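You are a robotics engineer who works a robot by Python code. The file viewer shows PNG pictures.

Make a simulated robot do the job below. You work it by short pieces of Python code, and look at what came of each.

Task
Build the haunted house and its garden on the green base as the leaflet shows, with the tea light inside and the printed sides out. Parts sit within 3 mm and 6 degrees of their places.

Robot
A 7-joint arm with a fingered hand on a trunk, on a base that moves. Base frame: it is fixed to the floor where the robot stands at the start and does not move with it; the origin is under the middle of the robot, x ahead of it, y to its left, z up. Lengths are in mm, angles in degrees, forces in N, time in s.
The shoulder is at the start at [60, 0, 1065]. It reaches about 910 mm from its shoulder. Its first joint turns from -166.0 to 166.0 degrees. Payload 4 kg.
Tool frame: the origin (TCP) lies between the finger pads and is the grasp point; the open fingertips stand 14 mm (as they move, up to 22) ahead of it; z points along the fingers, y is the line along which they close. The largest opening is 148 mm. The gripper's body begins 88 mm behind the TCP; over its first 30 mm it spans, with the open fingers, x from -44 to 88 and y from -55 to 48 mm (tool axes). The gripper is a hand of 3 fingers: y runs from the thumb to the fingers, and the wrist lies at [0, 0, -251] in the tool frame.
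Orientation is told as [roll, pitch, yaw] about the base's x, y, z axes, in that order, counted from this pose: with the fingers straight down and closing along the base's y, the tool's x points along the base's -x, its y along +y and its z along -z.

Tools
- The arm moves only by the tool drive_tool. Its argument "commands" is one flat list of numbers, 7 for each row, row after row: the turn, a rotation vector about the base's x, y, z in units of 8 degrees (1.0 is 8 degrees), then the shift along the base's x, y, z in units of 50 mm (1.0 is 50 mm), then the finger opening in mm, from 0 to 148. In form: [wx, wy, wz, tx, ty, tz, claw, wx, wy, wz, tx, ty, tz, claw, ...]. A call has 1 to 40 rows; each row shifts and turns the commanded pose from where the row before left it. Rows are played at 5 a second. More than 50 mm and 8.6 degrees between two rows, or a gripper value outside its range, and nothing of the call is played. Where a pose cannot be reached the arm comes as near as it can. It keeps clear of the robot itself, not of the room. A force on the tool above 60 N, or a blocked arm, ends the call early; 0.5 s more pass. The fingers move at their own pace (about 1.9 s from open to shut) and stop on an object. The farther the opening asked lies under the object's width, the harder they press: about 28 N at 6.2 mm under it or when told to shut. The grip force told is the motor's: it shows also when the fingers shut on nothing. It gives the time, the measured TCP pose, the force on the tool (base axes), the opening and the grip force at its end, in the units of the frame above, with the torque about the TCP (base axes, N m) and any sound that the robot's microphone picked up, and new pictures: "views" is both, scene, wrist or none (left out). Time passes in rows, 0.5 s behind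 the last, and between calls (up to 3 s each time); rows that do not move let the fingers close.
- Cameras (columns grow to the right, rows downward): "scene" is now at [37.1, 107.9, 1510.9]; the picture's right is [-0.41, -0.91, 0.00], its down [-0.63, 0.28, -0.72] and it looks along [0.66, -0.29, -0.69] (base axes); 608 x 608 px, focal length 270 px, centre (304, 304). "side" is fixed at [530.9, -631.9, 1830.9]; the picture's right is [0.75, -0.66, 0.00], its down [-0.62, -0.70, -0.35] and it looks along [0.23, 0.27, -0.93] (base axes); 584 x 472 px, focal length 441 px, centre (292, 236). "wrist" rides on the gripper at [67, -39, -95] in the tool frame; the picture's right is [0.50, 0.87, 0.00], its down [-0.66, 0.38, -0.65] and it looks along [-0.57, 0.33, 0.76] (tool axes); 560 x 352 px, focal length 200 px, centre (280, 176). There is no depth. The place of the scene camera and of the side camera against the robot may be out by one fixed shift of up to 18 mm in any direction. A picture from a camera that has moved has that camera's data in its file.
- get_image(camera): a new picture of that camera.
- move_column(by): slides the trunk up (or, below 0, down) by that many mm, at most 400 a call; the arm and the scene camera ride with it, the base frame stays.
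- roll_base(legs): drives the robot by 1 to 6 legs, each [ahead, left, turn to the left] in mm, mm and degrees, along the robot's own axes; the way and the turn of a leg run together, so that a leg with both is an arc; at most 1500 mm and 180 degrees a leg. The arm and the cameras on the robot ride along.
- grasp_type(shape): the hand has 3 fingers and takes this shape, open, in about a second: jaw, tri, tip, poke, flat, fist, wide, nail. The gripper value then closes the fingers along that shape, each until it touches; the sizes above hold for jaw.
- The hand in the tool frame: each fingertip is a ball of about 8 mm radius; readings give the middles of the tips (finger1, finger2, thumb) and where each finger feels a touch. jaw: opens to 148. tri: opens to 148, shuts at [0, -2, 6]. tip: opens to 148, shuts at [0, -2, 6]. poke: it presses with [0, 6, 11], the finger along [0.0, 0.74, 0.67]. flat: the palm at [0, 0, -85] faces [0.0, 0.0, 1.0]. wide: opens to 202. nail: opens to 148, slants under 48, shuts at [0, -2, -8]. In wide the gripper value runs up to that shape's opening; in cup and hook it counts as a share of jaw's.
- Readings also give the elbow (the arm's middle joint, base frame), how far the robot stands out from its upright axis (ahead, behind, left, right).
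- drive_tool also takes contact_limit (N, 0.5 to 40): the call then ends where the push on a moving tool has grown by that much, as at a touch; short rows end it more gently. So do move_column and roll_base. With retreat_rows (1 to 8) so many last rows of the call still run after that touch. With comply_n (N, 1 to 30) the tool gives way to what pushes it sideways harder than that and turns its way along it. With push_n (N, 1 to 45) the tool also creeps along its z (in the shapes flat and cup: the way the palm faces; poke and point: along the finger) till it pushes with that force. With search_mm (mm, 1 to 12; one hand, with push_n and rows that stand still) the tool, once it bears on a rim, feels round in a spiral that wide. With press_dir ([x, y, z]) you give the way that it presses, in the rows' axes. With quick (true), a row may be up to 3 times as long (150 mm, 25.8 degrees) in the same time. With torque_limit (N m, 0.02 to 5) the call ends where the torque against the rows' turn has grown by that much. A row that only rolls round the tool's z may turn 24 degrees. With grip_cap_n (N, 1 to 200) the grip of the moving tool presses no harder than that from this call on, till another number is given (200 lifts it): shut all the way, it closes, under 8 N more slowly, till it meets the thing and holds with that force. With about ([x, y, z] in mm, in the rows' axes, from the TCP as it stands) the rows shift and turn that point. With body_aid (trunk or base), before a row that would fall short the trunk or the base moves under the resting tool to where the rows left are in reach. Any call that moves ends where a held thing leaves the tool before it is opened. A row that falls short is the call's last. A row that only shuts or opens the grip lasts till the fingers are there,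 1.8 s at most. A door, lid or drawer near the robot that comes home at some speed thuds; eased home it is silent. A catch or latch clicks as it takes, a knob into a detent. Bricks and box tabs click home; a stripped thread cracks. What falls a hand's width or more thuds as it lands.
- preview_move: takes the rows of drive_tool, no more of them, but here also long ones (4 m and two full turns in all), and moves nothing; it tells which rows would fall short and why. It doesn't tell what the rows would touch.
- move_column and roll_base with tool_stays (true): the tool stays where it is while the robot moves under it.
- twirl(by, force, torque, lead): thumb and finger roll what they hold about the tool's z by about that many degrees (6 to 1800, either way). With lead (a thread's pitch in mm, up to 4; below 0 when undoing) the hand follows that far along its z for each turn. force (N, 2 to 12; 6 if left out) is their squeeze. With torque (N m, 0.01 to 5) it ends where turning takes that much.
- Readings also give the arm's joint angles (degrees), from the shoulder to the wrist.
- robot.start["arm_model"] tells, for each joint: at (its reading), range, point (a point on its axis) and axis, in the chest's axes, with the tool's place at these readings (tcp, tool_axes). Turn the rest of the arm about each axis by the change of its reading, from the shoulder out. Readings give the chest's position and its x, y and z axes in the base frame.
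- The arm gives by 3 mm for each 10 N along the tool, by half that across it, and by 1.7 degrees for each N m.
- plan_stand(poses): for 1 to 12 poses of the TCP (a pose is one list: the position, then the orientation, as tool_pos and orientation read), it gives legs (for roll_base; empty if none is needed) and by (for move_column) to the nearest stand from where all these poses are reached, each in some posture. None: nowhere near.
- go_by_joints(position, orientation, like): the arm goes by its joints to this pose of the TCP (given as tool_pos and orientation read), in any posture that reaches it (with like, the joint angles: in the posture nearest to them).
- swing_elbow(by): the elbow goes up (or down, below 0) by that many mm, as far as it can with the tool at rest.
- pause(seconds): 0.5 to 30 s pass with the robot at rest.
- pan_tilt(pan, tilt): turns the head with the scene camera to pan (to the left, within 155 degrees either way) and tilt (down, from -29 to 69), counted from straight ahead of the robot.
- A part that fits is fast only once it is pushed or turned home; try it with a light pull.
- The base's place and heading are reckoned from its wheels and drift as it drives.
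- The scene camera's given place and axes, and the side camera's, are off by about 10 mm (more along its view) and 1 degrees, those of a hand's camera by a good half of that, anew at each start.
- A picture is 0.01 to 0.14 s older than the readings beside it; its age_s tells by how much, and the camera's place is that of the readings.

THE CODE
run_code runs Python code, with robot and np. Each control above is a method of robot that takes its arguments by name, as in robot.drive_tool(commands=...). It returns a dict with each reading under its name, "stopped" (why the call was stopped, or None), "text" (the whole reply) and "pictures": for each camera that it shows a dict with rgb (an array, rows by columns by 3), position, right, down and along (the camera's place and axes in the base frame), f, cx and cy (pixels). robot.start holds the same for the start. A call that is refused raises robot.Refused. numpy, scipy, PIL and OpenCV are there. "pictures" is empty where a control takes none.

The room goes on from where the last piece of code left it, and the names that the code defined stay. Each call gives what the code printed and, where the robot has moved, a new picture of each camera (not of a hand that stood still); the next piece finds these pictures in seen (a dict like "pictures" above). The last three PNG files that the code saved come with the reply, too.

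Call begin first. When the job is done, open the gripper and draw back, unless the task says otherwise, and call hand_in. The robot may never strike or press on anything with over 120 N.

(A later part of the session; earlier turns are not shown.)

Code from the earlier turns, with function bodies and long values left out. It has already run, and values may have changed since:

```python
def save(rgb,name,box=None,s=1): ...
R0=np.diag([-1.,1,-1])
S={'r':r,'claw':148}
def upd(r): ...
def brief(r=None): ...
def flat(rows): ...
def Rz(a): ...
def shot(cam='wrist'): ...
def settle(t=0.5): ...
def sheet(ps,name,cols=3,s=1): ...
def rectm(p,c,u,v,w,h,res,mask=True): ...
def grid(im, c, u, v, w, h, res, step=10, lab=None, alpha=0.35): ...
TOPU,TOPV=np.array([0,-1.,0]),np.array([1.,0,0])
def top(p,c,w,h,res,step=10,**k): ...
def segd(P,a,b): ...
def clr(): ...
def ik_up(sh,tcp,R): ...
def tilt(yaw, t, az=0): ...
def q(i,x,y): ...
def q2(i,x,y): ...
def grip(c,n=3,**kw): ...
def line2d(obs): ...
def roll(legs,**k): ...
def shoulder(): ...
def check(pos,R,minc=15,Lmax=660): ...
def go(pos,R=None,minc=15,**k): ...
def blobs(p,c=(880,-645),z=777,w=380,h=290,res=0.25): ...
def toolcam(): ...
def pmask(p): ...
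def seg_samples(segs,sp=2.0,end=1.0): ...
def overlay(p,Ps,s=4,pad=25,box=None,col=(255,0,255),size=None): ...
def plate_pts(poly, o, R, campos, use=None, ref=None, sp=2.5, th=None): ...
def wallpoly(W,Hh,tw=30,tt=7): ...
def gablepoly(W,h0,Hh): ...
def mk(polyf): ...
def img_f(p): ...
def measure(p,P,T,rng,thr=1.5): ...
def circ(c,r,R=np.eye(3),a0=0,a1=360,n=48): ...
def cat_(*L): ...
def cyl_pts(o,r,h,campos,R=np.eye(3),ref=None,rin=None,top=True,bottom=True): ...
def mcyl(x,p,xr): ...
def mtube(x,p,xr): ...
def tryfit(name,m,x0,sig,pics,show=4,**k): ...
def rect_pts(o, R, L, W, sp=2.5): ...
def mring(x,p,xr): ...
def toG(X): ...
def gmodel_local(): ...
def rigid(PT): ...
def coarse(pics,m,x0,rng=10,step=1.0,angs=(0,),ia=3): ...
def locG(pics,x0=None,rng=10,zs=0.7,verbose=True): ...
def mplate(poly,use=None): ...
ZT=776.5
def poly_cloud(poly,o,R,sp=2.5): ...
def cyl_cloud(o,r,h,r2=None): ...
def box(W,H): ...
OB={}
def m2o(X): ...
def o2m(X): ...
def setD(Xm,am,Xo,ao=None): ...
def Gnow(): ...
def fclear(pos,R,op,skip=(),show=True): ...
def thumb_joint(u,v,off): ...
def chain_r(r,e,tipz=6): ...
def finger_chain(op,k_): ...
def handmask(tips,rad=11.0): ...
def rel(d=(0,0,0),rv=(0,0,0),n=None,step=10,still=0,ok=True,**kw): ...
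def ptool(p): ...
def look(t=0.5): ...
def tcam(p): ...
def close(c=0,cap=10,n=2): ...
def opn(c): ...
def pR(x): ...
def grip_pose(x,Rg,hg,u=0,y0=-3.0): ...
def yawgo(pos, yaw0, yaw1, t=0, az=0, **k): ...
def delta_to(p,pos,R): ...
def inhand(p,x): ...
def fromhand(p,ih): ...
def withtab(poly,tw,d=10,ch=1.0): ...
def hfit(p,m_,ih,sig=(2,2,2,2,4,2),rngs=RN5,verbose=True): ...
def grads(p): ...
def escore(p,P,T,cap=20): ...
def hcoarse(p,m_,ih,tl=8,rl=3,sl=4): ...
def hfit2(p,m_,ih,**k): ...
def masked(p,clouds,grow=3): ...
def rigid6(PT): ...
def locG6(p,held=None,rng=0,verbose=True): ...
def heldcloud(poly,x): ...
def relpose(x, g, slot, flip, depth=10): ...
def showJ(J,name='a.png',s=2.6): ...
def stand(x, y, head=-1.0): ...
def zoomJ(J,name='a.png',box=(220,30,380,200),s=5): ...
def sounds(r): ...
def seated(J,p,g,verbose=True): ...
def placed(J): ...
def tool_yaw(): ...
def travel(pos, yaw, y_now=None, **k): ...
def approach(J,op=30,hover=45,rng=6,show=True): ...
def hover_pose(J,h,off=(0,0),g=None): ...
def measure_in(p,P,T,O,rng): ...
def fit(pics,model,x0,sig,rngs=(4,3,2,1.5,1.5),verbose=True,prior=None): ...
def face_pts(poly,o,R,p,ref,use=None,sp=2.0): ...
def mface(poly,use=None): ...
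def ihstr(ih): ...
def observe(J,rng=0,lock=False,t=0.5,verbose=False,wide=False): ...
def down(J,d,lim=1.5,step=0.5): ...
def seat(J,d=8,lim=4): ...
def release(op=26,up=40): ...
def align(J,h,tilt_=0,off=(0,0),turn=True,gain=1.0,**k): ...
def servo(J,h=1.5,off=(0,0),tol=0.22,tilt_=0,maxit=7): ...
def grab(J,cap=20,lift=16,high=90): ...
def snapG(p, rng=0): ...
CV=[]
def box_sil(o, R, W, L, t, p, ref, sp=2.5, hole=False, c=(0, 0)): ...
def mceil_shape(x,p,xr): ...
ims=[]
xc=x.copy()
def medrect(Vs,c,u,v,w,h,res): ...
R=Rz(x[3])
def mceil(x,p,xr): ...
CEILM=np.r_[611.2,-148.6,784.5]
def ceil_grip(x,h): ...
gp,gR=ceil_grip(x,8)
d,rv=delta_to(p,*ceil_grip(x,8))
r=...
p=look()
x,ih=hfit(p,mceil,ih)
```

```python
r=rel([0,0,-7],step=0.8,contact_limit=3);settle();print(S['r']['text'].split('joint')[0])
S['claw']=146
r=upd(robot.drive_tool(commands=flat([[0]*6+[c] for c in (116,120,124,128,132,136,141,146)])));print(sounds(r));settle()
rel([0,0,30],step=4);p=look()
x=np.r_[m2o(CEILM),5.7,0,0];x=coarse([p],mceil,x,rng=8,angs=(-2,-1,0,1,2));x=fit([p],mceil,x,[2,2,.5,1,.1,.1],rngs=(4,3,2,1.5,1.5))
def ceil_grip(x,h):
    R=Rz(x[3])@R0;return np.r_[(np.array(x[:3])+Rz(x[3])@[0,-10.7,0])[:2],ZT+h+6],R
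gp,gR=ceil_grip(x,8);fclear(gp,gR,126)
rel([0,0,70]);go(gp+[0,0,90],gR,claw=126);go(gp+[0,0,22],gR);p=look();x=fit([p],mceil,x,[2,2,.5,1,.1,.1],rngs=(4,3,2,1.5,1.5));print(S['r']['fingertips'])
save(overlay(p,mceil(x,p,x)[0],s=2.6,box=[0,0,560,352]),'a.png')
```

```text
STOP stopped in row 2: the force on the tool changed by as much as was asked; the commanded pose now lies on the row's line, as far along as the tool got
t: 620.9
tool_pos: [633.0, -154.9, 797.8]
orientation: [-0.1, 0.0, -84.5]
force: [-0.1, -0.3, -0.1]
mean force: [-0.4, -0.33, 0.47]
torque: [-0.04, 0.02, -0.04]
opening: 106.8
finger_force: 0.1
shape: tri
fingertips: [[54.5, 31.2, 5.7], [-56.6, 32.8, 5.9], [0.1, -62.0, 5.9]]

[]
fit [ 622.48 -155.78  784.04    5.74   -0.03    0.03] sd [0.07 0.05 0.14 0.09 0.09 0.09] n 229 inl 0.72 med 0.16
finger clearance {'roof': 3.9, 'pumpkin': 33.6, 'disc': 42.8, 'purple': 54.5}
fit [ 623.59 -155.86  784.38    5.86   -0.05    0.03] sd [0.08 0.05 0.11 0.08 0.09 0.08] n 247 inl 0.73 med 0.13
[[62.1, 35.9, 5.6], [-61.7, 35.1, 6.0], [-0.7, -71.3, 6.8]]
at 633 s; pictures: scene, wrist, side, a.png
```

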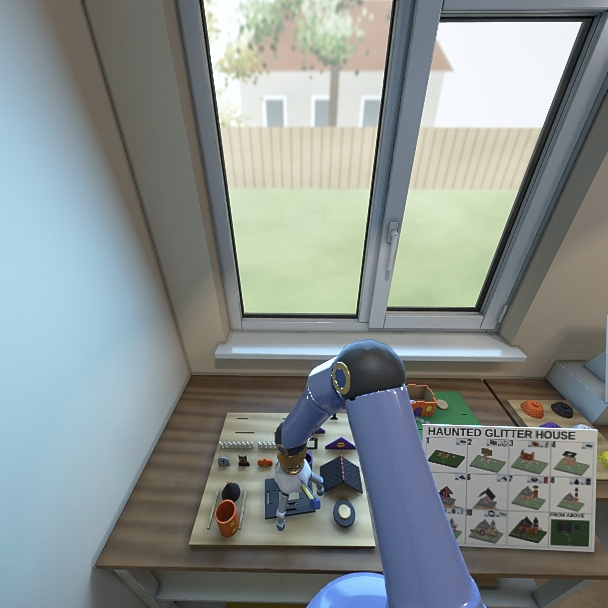

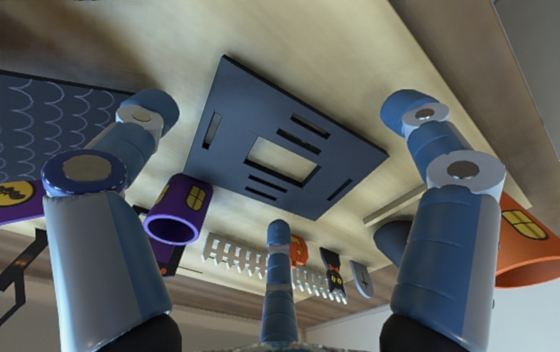

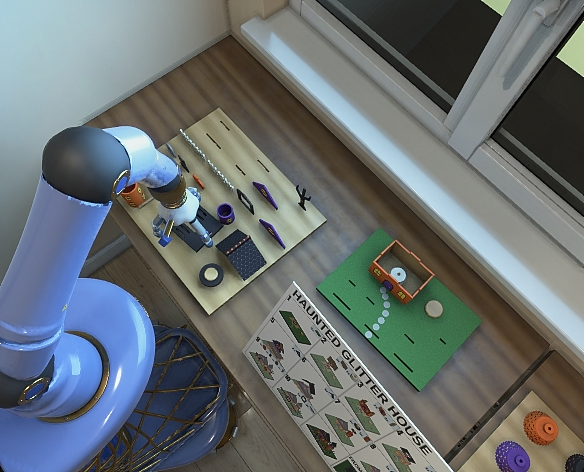

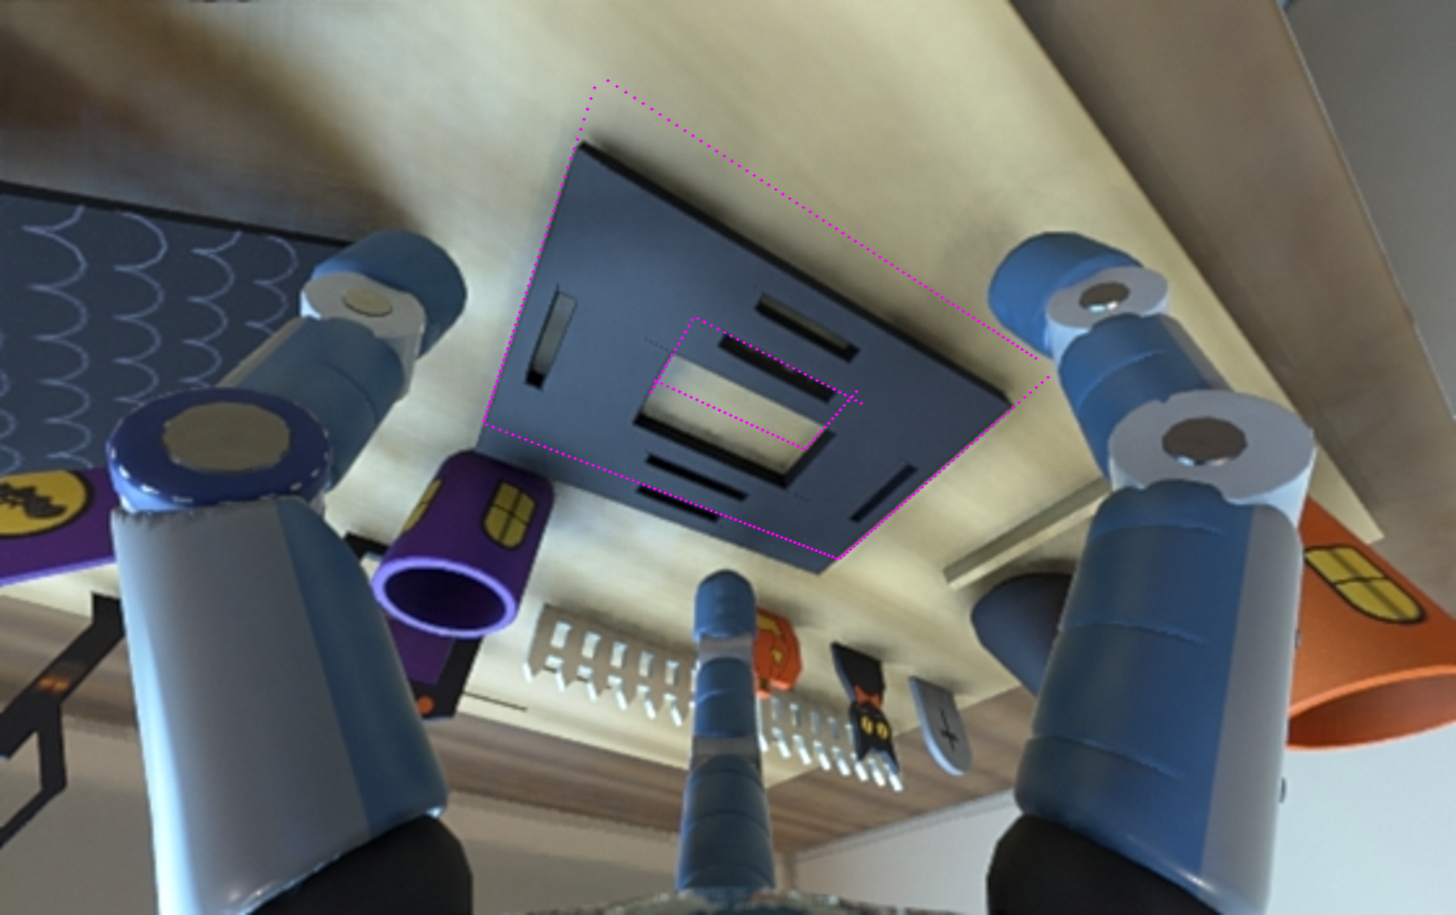

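```python
x=np.r_[642,-155,784.4,5.8,0,0];x=coarse([p],mceil,x,rng=10,angs=(-1,0,1));x=fit([p],mceil,x,[2,2,.5,1,.1,.1],rngs=(4,3,2,1.5,1.5));print(o2m(x[:3]))
mtop=lambda x,p,xr:cat_(circ([x[0],x[1],ZT+47],16.7),circ([x[0],x[1],ZT+47],20))
y=coarse([p],lambda x,p,xr:mtop(x,p,xr),np.r_[m2o([711.3,-194.1,0]),0],rng=8);y=fit([p],mtop,y[:2],[3,3]);print(o2m([*y,0]))
for yaw,off in ((0,-10.7),(180,10.7)):
    R=Rz(x[3]+yaw)@R0;gp=np.r_[(np.array(x[:3])+Rz(x[3])@[0,off,0])[:2],ZT+14];print(yaw,gp);fclear(gp,R,122)
save(overlay(p,[mceil(x,p,x)[0],mtop(y,p,y)[0]],s=2.6,box=[0,0,560,352]),'a.png')
```

```text
fit [ 636.1  -154.58  784.45    5.78   -0.03   -0.  ] sd [0.06 0.05 0.1  0.06 0.08 0.08] n 315 inl 0.98 med 0.06
[ 632.37 -146.58  784.45]
fit [ 710.52 -204.24] sd [0.17 0.14] n 55 inl 0.91 med 0.28
[ 707.43 -195.27    0.  ]
0 [ 637.18 -165.22  790.5 ]
finger clearance {'roof': 2.4, 'pumpkin': 23.1, 'purple': 46.5, 'disc': 52.9}
180 [ 635.02 -143.93  790.5 ]
finger clearance {'purple': 4.3, 'cone': 53.0, 'orange': 54.8, 'pumpkin': 57.1}
at 633 s; pictures: a.png
```

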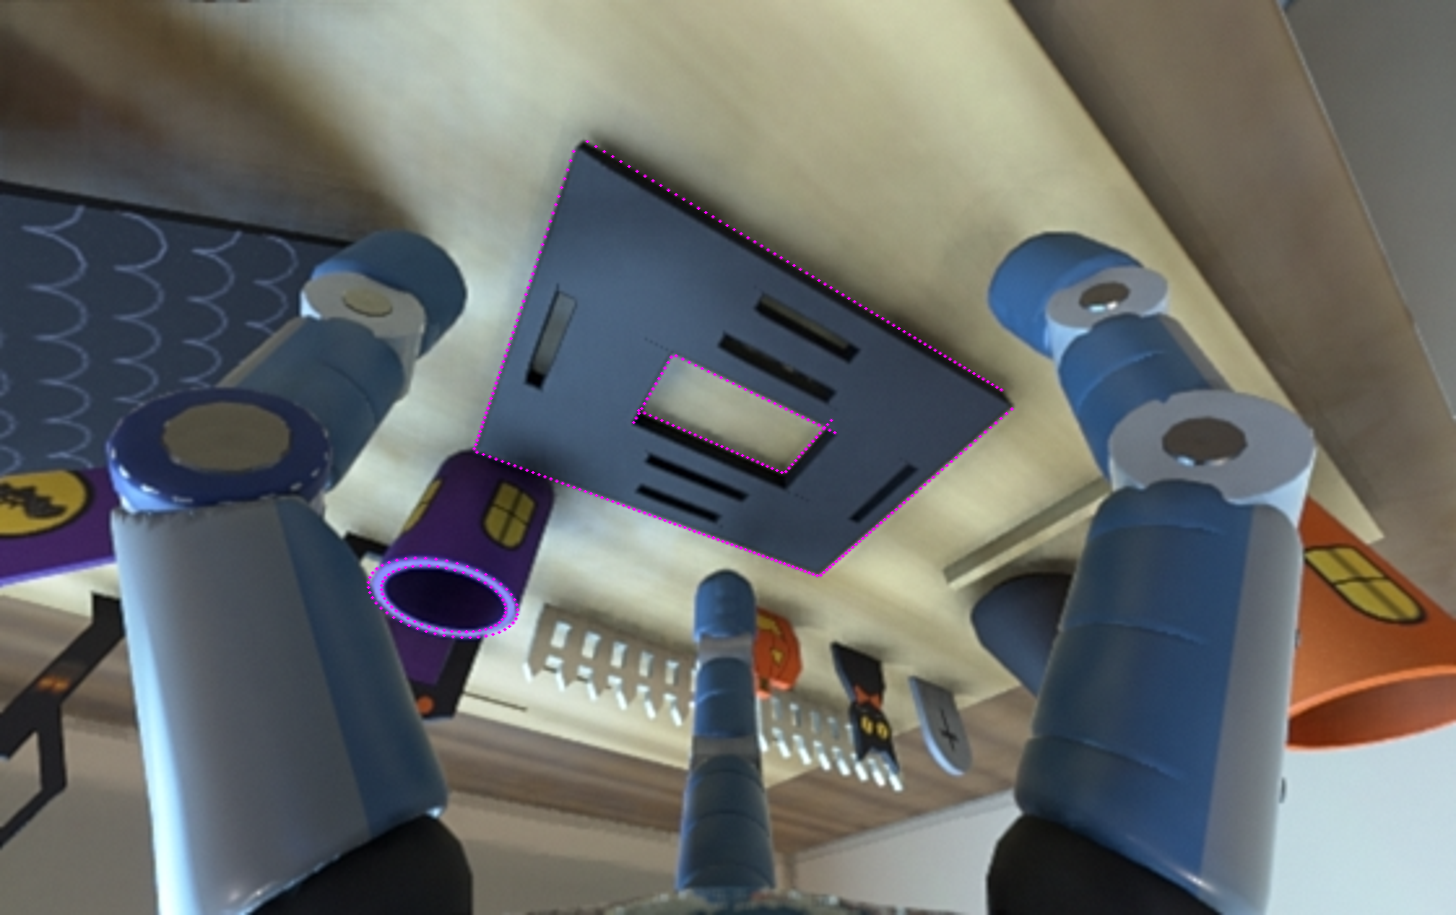

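```python
opn(120)
def ceil_grip(x,h,off=-9.0):
    R=Rz(x[3])@R0;return np.r_[(np.array(x[:3])+Rz(x[3])@[0,off,0])[:2],ZT+h+6],R
d,rv=delta_to(p,*ceil_grip(x,8));rel([d[0],d[1],-8],rv);p=look();x=fit([p],mceil,x,[2,2,.5,1,.1,.1],rngs=(4,3,2,1.5,1.5));d,rv=delta_to(p,*ceil_grip(x,8));print(d,rv,S['r']['fingertips'])
rel([d[0],d[1],0]);r=rel([0,0,d[2]-6],step=0.8,contact_limit=3);p=look();print(S['r']['text'].split('joint')[0]);x=fit([p],mceil,x,[2,2,.5,1,.1,.1],rngs=(3,2,1.5,1.5));print(ihstr(inhand(p,x)))
save(overlay(p,mceil(x,p,x)[0],s=2.6,box=[0,0,560,352]),'a.png')
```

```text
fit [ 637.05 -154.96  785.39    5.68   -0.09   -0.04] sd [0.05 0.04 0.08 0.06 0.08 0.07] n 287 inl 0.97 med 0.07
[ -0.91  -0.19 -13.44] [ 0.12 -0.06 -0.1 ] [[58.9, 34.3, 5.8], [-59.3, 33.6, 6.0], [-0.1, -68.0, 6.1]]
STOP stopped in row 21: the force on the tool changed by as much as was asked; the commanded pose now lies on the row's line, as far along as the tool got
t: 641.6
tool_pos: [639.7, -161.7, 789.2]
orientation: [0.0, 0.0, 5.8]
force: [0.5, -1.3, 1.0]
mean force: [0.28, -0.13, 0.85]
torque: [0.02, -0.04, -0.01]
opening: 119.3
finger_force: 0.1
shape: tri
fingertips: [[58.7, 34.2, 5.0], [-59.3, 33.6, 6.0], [-0.1, -68.0, 6.1]]
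touch: [-, [-63.1, 36.3, 13.9], -]

fit [ 636.92 -154.2   784.85    5.72   -0.09   -0.06] sd [0.05 0.04 0.08 0.06 0.07 0.07] n 267 inl 0.97 med 0.06
in hand [0.14 8.31 4.5 ] tilt 0.02 roll 0.11 yaw 89.90
at 642 s; pictures: scene, wrist, side, a.png
```

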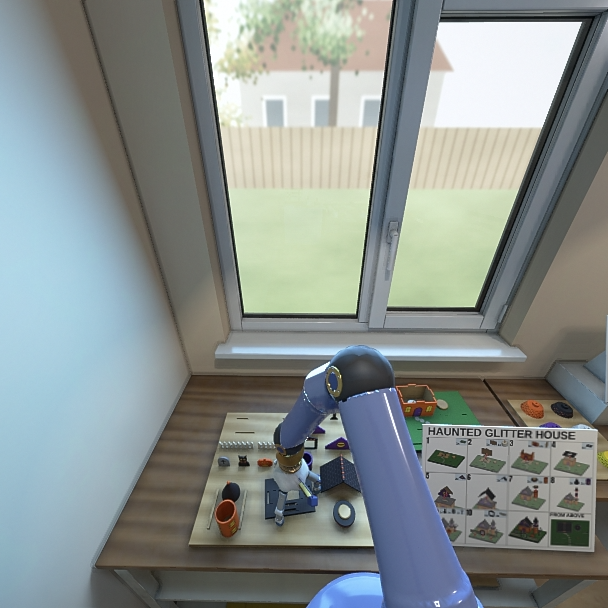

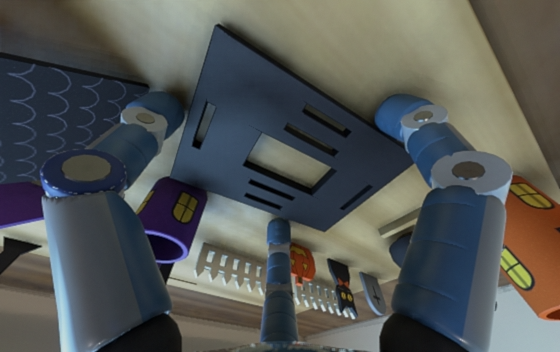

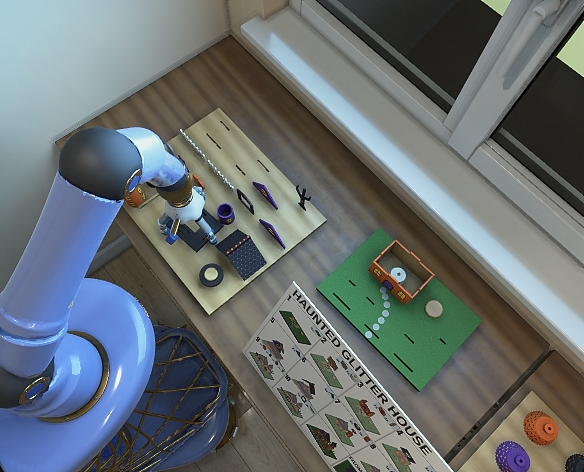

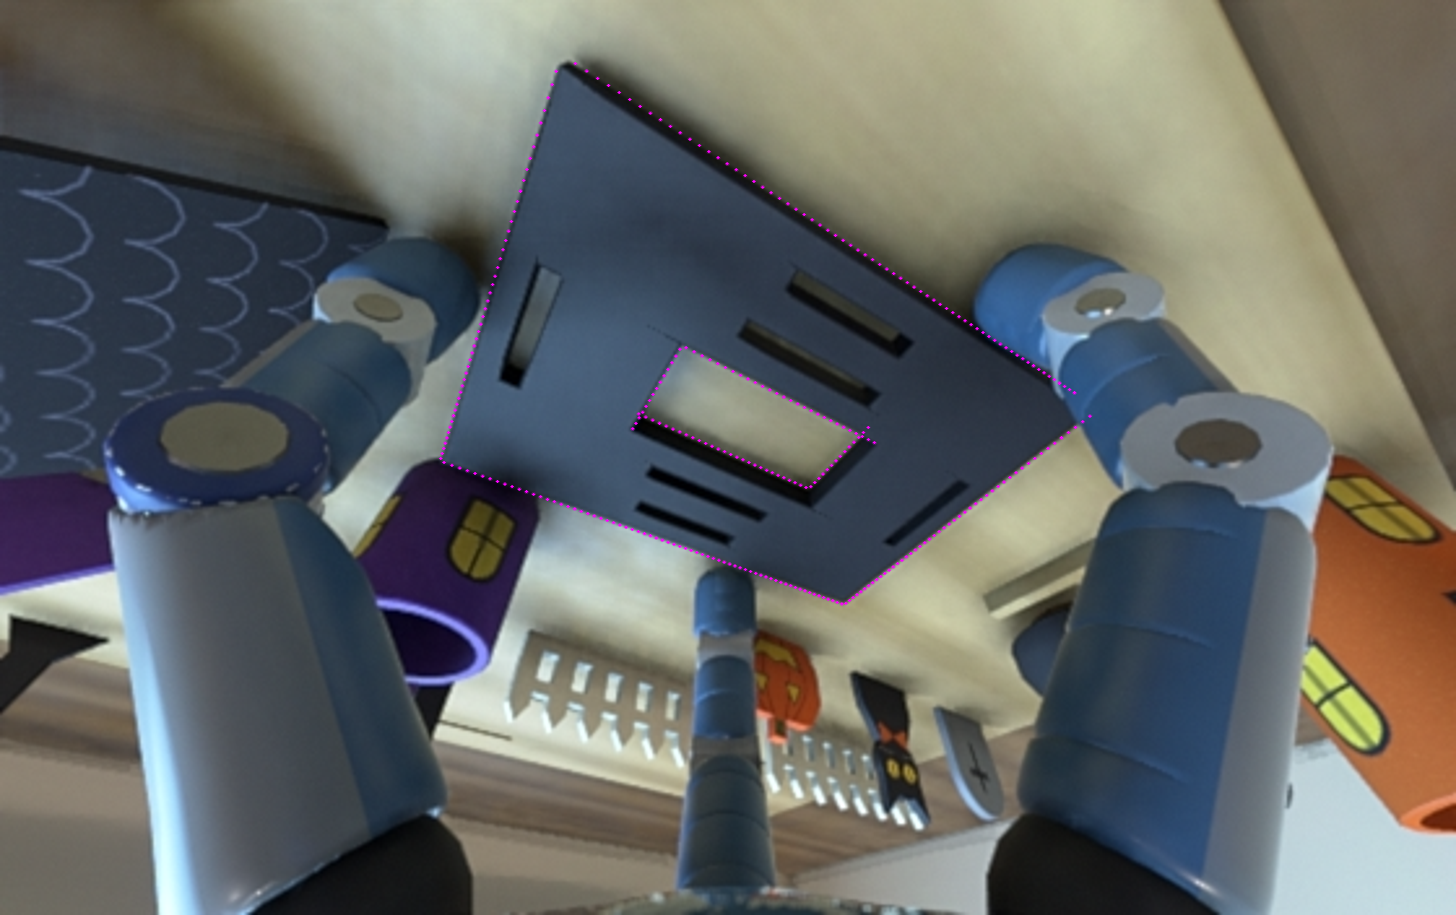

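```python
def state():
    r=S['r'];print('open',r['opening'],'gf',r['finger_force'],'tips',r['fingertips'],[l for l in r['text'].split('\n') if l.startswith('touch')],'F',r.get('mean force'),sounds(r))
rel([0,0,-1]);settle();state()
S['claw']=95
r=upd(robot.drive_tool(commands=flat([[0]*6+[c] for c in (115,112,109,106,103,100,97,95,95,95)]),grip_cap_n=7));p=look();state()
ih=inhand(p,x);x,ih=hfit(p,mceil,ih,rngs=(6,4,3,2,1.5,1.5))
for dz in (3,4):
    rel([0,0,dz],step=0.8);p=look();state();x,ih=hfit(p,mceil,ih,rngs=(6,4,3,2,1.5,1.5))
save(overlay(p,mceil(x,p,x)[0],s=2.6,box=[0,0,560,352]),'a.png')
```

```text
open 118.9 gf 0.1 tips [[58.7, 34.2, 5.0], [-58.9, 34.2, 4.6], [-0.1, -68.0, 6.1]] [] F [-0.14, -0.02, 0.02] []
open 109.5 gf 6.5 tips [[54.4, 31.6, 6.1], [-53.9, 29.5, 6.1], [0.1, -61.6, 5.8]] ['touch: [[50.2, 31.1, 8.5], [-50.6, 31.5, 8.9], [0.2, -55.6, 6.7]]'] F [0.09, -0.44, 3.69] []
fit [ 636.14 -152.63  784.99    5.12   -0.09   -0.02] sd [0.05 0.05 0.1  0.06 0.12 0.1 ] n 255 inl 0.96 med 0.06
   in hand [-0.44 11.08  5.16] tilt 0.17 roll 0.17 yaw 89.24
open 109.6 gf 6.7 tips [[54.4, 31.6, 6.1], [-55.0, 31.5, 6.7], [0.1, -61.6, 5.8]] ['touch: [[47.8, 31.9, 6.7], [-48.9, 31.2, 8.2], [-0.5, -56.2, 7.0]]'] F [0.02, 0.09, -0.78] []
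fit [ 637.22 -151.71  785.32    4.9     0.18   -0.31] sd [0.06 0.05 0.1  0.06 0.12 0.1 ] n 254 inl 0.95 med 0.07
   in hand [-0.6  11.66  5.56] tilt 0.25 roll -0.13 yaw 89.12
open 109.2 gf 7.1 tips [[54.4, 31.6, 6.1], [-53.0, 31.0, 6.2], [0.1, -61.6, 5.8]] ['touch: [[48.4, 30.8, 7.1], [-47.9, 31.6, 7.4], [-0.2, -54.5, 7.0]]'] F [0.11, 0.23, -0.14] []
fit [ 635.59 -150.46  790.77    5.24    0.09   -0.09] sd [0.06 0.05 0.11 0.07 0.12 0.1 ] n 215 inl 0.93 med 0.06
   in hand [-0.3  11.87  5.54] tilt 0.13 roll 0.01 yaw 89.37
at 649 s; pictures: scene, wrist, side, a.png
```

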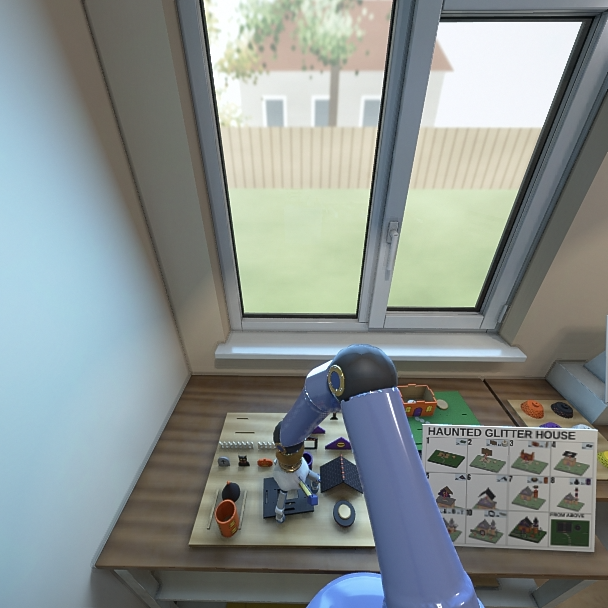

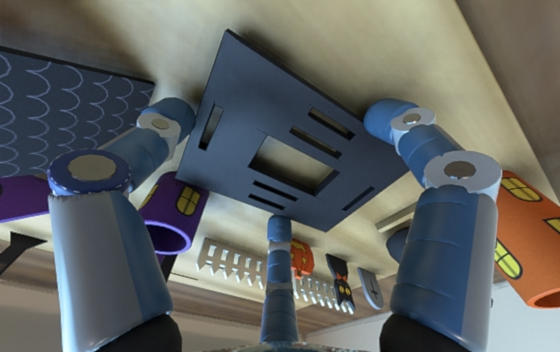

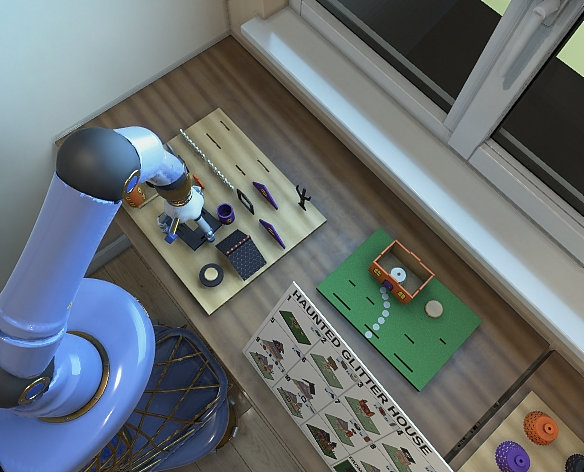

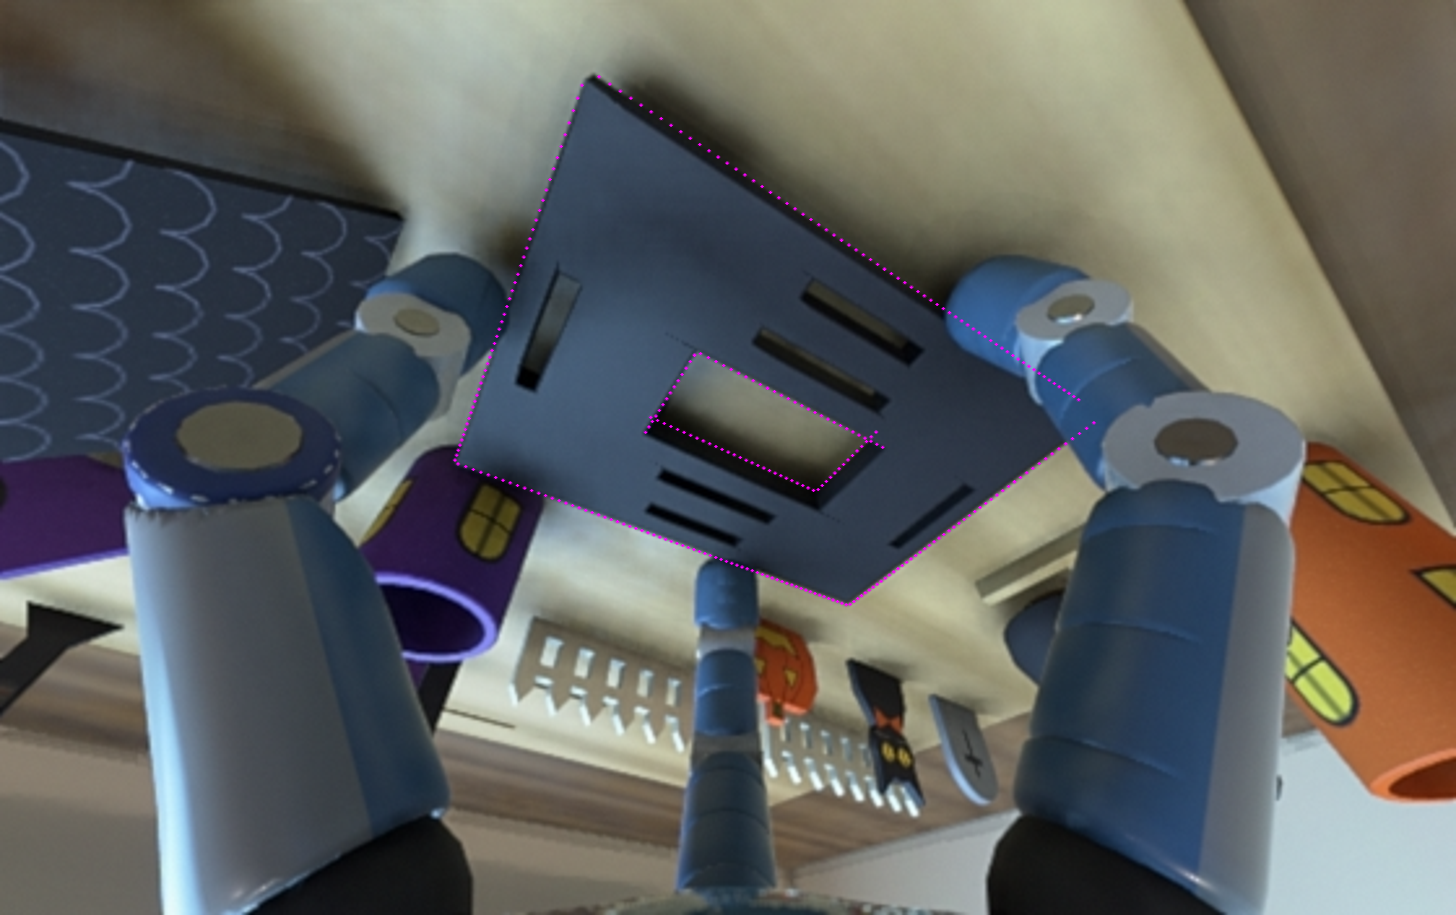

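```python
rel([-15,0,0],step=4)
for k in range(3):
    for i in range(3):
        rel([-12,8,4],step=8);rel([12,-8,-4],step=8)
    p=look(3);state();x,ih=hfit(p,mceil,ih,rngs=(4,3,2,1.5,1.5))
```

```text
open 108.8 gf 7.4 tips [[54.1, 30.8, 5.6], [-53.0, 31.0, 6.2], [0.1, -61.6, 5.8]] ['touch: [[47.3, 31.0, 8.6], [-47.7, 30.8, 7.4], [-0.2, -54.9, 7.1]]'] F [0.04, -0.07, -0.62] []
fit [ 620.52 -151.07  789.04    5.17   -0.19   -0.53] sd [0.06 0.05 0.11 0.07 0.12 0.11] n 214 inl 0.92 med 0.06
   in hand [-0.26 11.94  5.79] tilt 0.49 roll 0.21 yaw 89.19
STOP stopped in row 2: the held thing left the tool; the commanded pose is now the measured one
open 95.2 gf 0.1 tips [[48.2, 27.2, 6.6], [-48.7, 26.9, 6.0], [0.2, -55.7, 5.5]] ['touch: [[48.6, 28.7, 14.7], -, -]'] F [-1.43, 0.71, 4.0] []
fit [ 621.86 -150.34  789.84    6.06    1.54    1.16] sd [0.13 0.12 0.17 0.12 0.18 0.16] n 163 inl 0.63 med 0.40
   in hand [-1.92 11.98  6.63] tilt -0.82 roll -1.11 yaw 89.17
open 95.5 gf 0.1 tips [[48.0, 27.1, 5.5], [-47.8, 28.0, 5.9], [0.2, -55.7, 5.5]] ['touch: [[50.7, 26.9, 16.1], -, -]'] F [-0.49, 0.15, 3.6] []
fit [ 622.19 -149.93  790.72    5.86    3.44    0.59] sd [0.14 0.1  0.22 0.12 0.21 0.18] n 177 inl 0.55 med 0.48
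   in hand [-2.11 12.82  5.85] tilt -0.34 roll -3.05 yaw 89.65
at 674 s; pictures: scene, wrist, side
```

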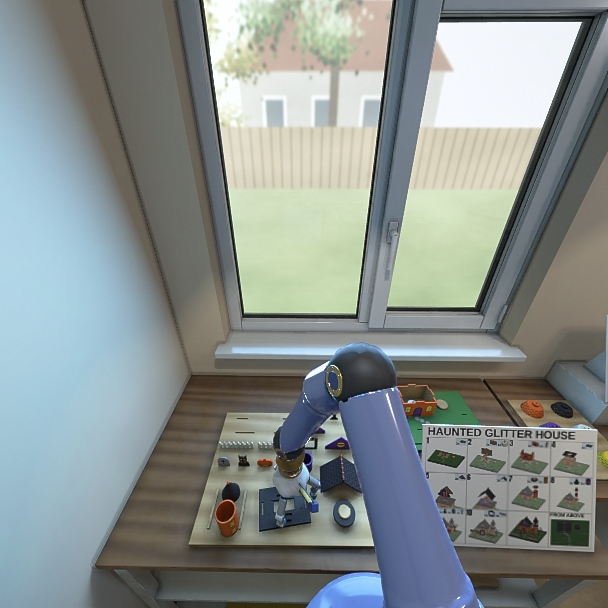

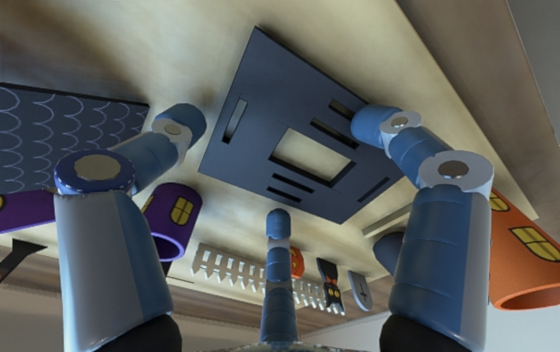

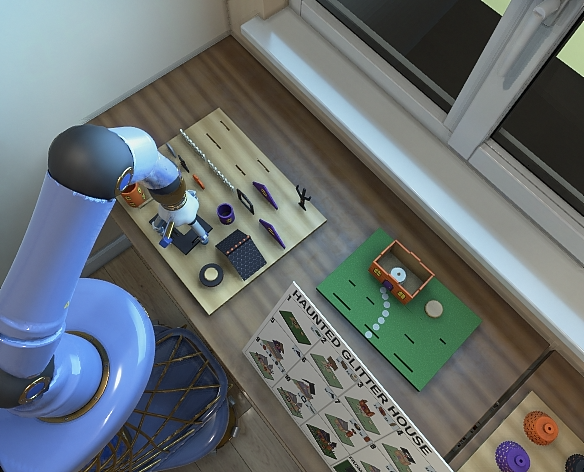

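```python
import inspect
r=rel([0,0,30],[0,0,0]) if False else None
```

```text
at 674 s; pictures: none, as the robot has not moved
```

```python
r=rel([0,0,12],step=4); r=rel([0,0,50],step=10); r=settle(0.5); brief(); state()
p=look(); save([p['rgb']],'a') if False else None
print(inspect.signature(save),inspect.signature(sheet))
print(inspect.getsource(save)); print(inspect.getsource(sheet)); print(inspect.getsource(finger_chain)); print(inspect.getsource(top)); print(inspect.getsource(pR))
print(S['r']['text'])
```

```text
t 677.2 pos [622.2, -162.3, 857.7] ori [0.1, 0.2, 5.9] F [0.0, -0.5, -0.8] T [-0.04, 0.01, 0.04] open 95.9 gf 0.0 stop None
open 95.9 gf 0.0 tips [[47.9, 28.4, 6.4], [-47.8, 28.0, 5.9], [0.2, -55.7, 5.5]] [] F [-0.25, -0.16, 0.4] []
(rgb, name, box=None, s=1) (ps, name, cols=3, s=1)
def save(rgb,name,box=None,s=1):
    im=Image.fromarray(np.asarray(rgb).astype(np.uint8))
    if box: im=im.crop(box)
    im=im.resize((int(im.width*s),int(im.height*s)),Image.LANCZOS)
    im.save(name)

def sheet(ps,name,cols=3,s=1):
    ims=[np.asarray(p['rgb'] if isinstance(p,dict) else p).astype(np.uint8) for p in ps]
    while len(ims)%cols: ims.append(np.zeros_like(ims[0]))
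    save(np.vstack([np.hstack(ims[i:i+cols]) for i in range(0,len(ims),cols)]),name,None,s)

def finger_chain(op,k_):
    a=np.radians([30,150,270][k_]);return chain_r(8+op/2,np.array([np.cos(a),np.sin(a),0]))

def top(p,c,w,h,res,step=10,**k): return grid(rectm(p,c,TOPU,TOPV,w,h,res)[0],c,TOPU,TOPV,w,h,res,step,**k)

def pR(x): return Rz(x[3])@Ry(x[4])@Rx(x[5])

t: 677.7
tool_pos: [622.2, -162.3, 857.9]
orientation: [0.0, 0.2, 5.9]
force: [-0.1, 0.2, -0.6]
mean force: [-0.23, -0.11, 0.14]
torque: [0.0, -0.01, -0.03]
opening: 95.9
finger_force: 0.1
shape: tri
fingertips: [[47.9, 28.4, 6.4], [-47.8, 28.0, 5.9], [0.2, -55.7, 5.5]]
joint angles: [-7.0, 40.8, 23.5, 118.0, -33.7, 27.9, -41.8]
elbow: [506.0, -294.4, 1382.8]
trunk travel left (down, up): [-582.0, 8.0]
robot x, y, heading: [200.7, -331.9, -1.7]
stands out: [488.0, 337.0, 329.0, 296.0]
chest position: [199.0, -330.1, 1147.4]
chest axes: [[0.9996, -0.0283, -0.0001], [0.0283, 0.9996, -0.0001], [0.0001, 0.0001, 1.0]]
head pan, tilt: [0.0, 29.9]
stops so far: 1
at 678 s; pictures: scene, wrist, side
```

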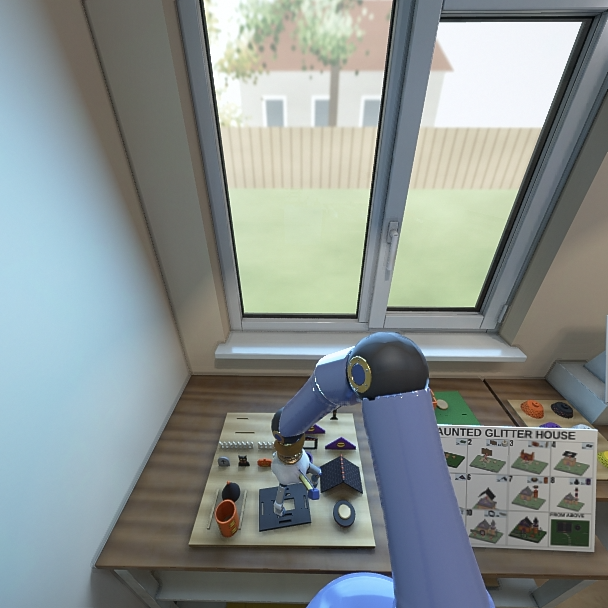

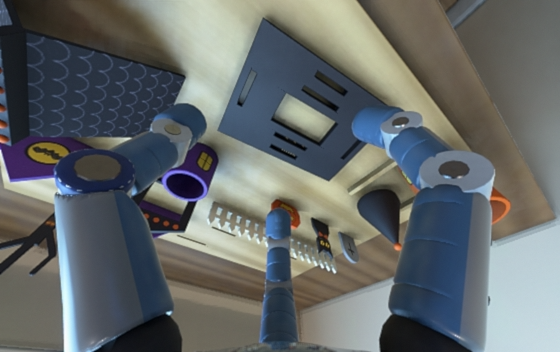

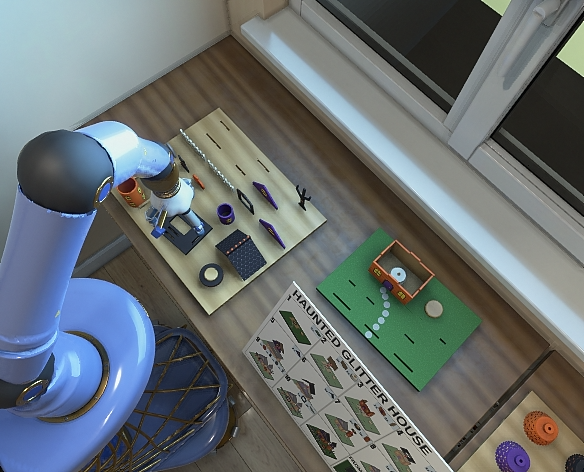

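```python
x0=coarse([p],mceil,[610,-140,ZT+8,-1,0,0],rng=24,step=2,angs=np.arange(-14,15,2))
print(x0)
xc=fit([p],mceil,x0,[5,5,.5,3,.1,.1])
save(overlay(p,mceil(xc,p,xc)[0],s=3),'a.png')
print({k:np.round(v.mean(0)) for k,v in OB.items()})
```

```text
[ 612.  -142.   784.5    7.     0.     0. ]
fit [ 611.28 -141.3   785.46    6.53   -0.04   -0.04] sd [0.05 0.06 0.14 0.06 0.09 0.08] n 295 inl 0.98 med 0.06
{'gable1': array([ 824., -213.,  796.]), 'gable2': array([ 768., -306.,  796.]), 'tree': array([ 879., -298.,  840.]), 'gate': array([ 771., -201.,  807.]), 'fenceA': array([773.,  28., 794.]), 'fenceB': array([772., -95., 794.]), 'tomb': array([720.,  55., 798.]), 'cat': array([719.,  -5., 802.]), 'pumpkin': array([718., -70., 795.]), 'purple': array([ 711., -194.,  800.]), 'orange': array([568.,   4., 816.]), 'cone': array([637.,  19., 812.]), 'disc': array([ 582., -300.,  789.]), 'roof': array([ 676., -297.,  812.]), 'tea': array([ 925., -593.,  797.]), 'back': array([ 963., -592.,  820.]), 'sideL': array([ 924., -536.,  822.]), 'sideR': array([ 927., -651.,  822.]), 'front': array([ 887., -595.,  820.])}
at 678 s; pictures: a.png
```

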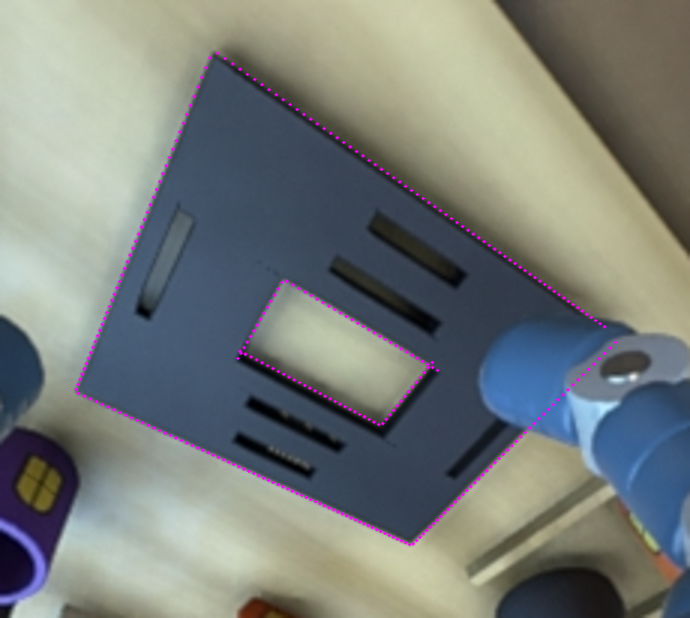

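```python
rel([0,0,40],step=20)
r=upd(robot.grasp_type(shape='nail')); print(r['opening'],r['fingertips'])
ps=[]
for c in (110,80,60,48,30):
    r=opn(c); r=settle(0.5); print(c,r['opening'],r['fingertips']); ps.append(shot())
sheet([ps[0],ps[2],ps[3],ps[4]],'a.png',cols=2,s=1.3)
```

```text
142.1 [[70.3, 41.3, 6.0], [-68.7, 38.9, 6.1], [0.1, -79.9, 6.4]]
110 109.0 [[53.7, 31.7, 5.7], [-55.4, 32.5, 5.0], [0.5, -63.1, 6.0]]
80 79.8 [[41.6, 23.4, 5.8], [-40.8, 23.8, 5.6], [-0.5, -47.5, 6.2]]
60 59.5 [[32.2, 18.2, -1.5], [-33.4, 19.3, -1.4], [0.1, -37.5, -0.5]]
48 48.9 [[28.3, 15.6, -8.1], [-27.9, 15.7, -7.9], [-0.3, -32.0, -8.6]]
30 29.4 [[20.1, 10.8, -8.0], [-19.6, 10.8, -8.1], [0.0, -22.8, -8.4]]
at 692 s; pictures: scene, wrist, side, a.png
```

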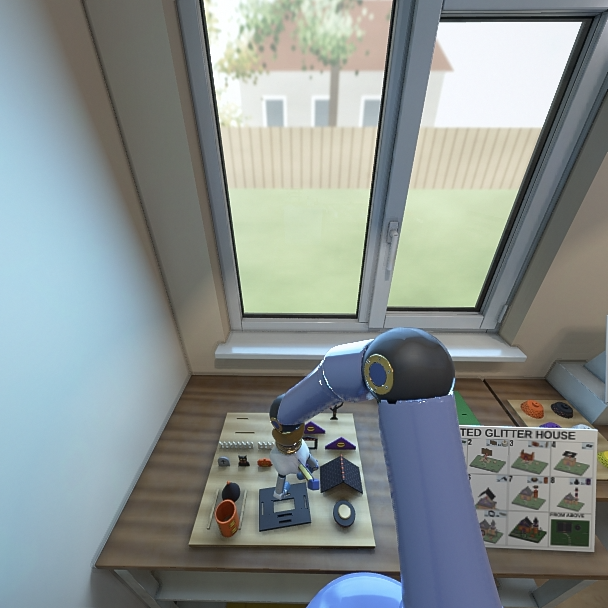

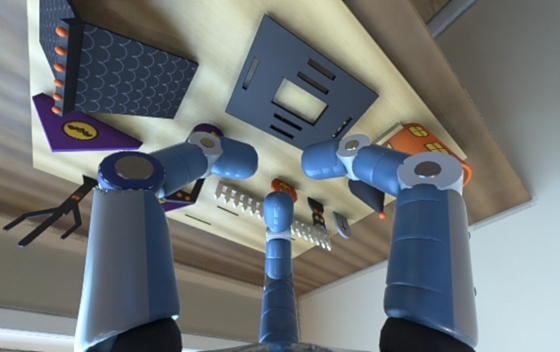

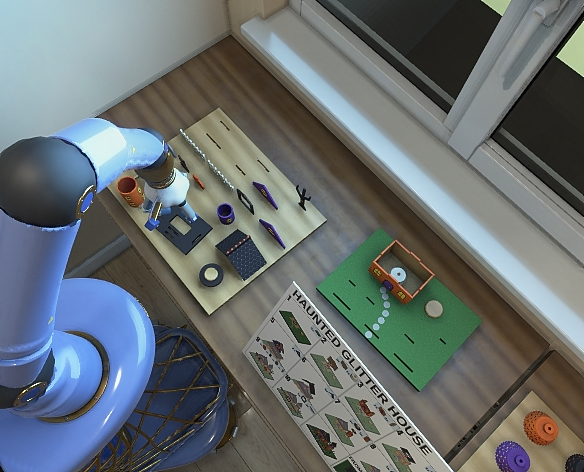

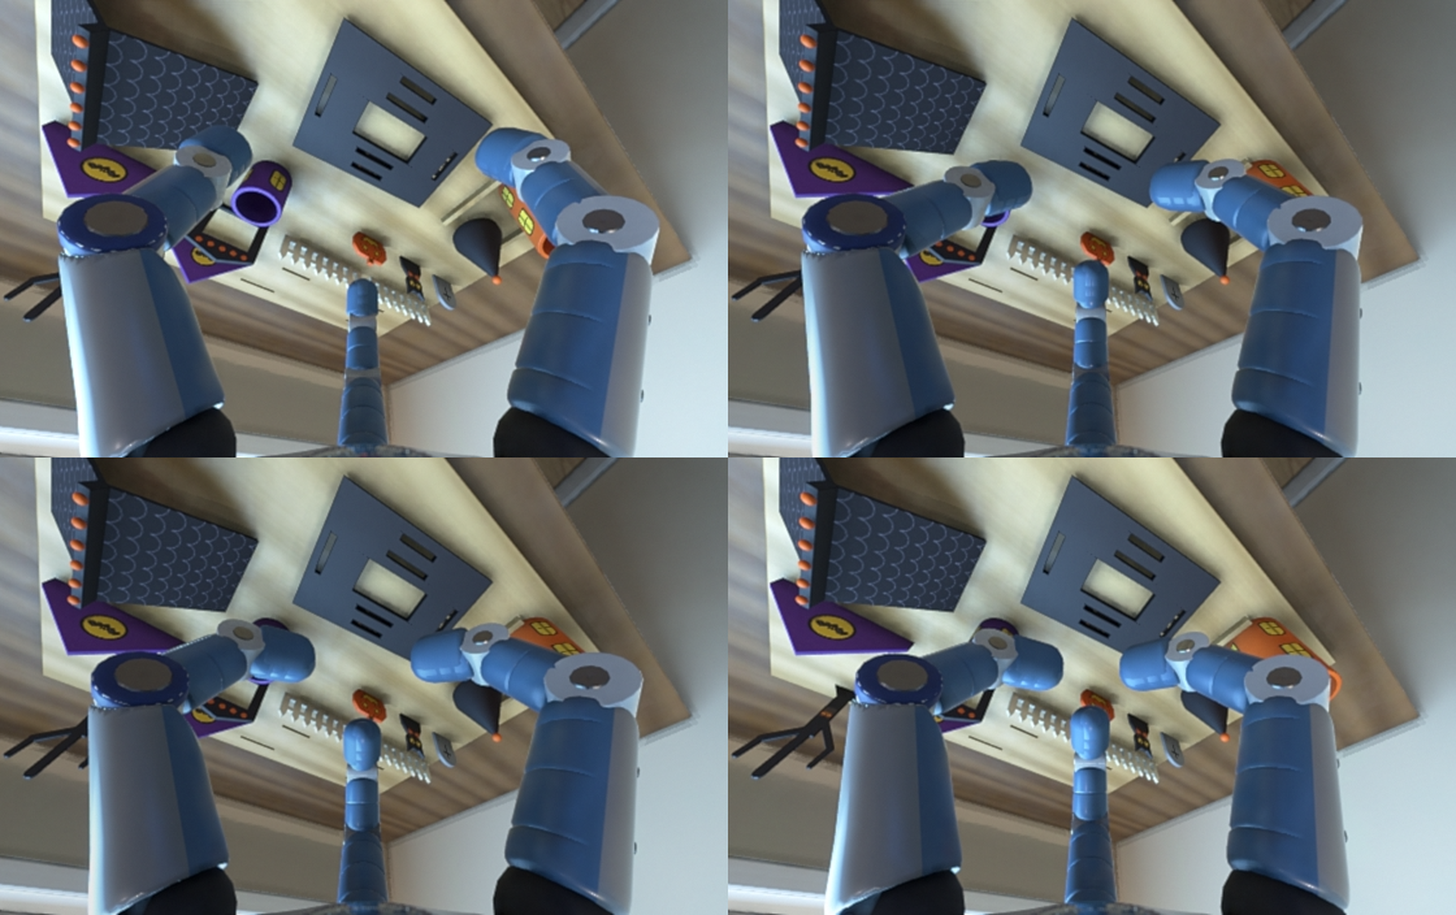

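```python
opn(58)
def corner_pose(xc,h):
    c=np.array(xc[:3])+Rz(xc[3])@[-24.2,46.1,0]; c[2]=ZT+h
    return c,tilt(34.9+xc[3],0)
pos,R=corner_pose(xc,40)
fclear(corner_pose(xc,3)[0],R,58)
go(pos+[0,0,60],R); go(pos,R,step=15)
p=look(); xc=fit([p],mceil,coarse([p],mceil,xc,rng=4,step=1,angs=(-1,0,1)),[5,5,.5,3,.1,.1])
print(delta_to(p,*corner_pose(xc,40))); state()
save(overlay(p,mceil(xc,p,xc)[0],s=3),'a.png')
```

```text
finger clearance {'orange': 11.7, 'cone': 42.8, 'purple': 79.5, 'pumpkin': 95.6}
fit [ 611.49 -141.64  784.86    6.49   -0.08   -0.09] sd [0.05 0.06 0.09 0.07 0.08 0.08] n 222 inl 0.99 med 0.08
(array([1.96, 0.36, 0.23]), array([-0.12,  0.25,  0.16]))
open 58.1 gf 0.1 tips [[32.5, 19.4, -1.8], [-32.5, 18.5, -1.9], [-1.0, -36.5, -3.1]] [] F [0.13, 0.34, 0.29] []
at 697 s; pictures: scene, wrist, side, a.png
```

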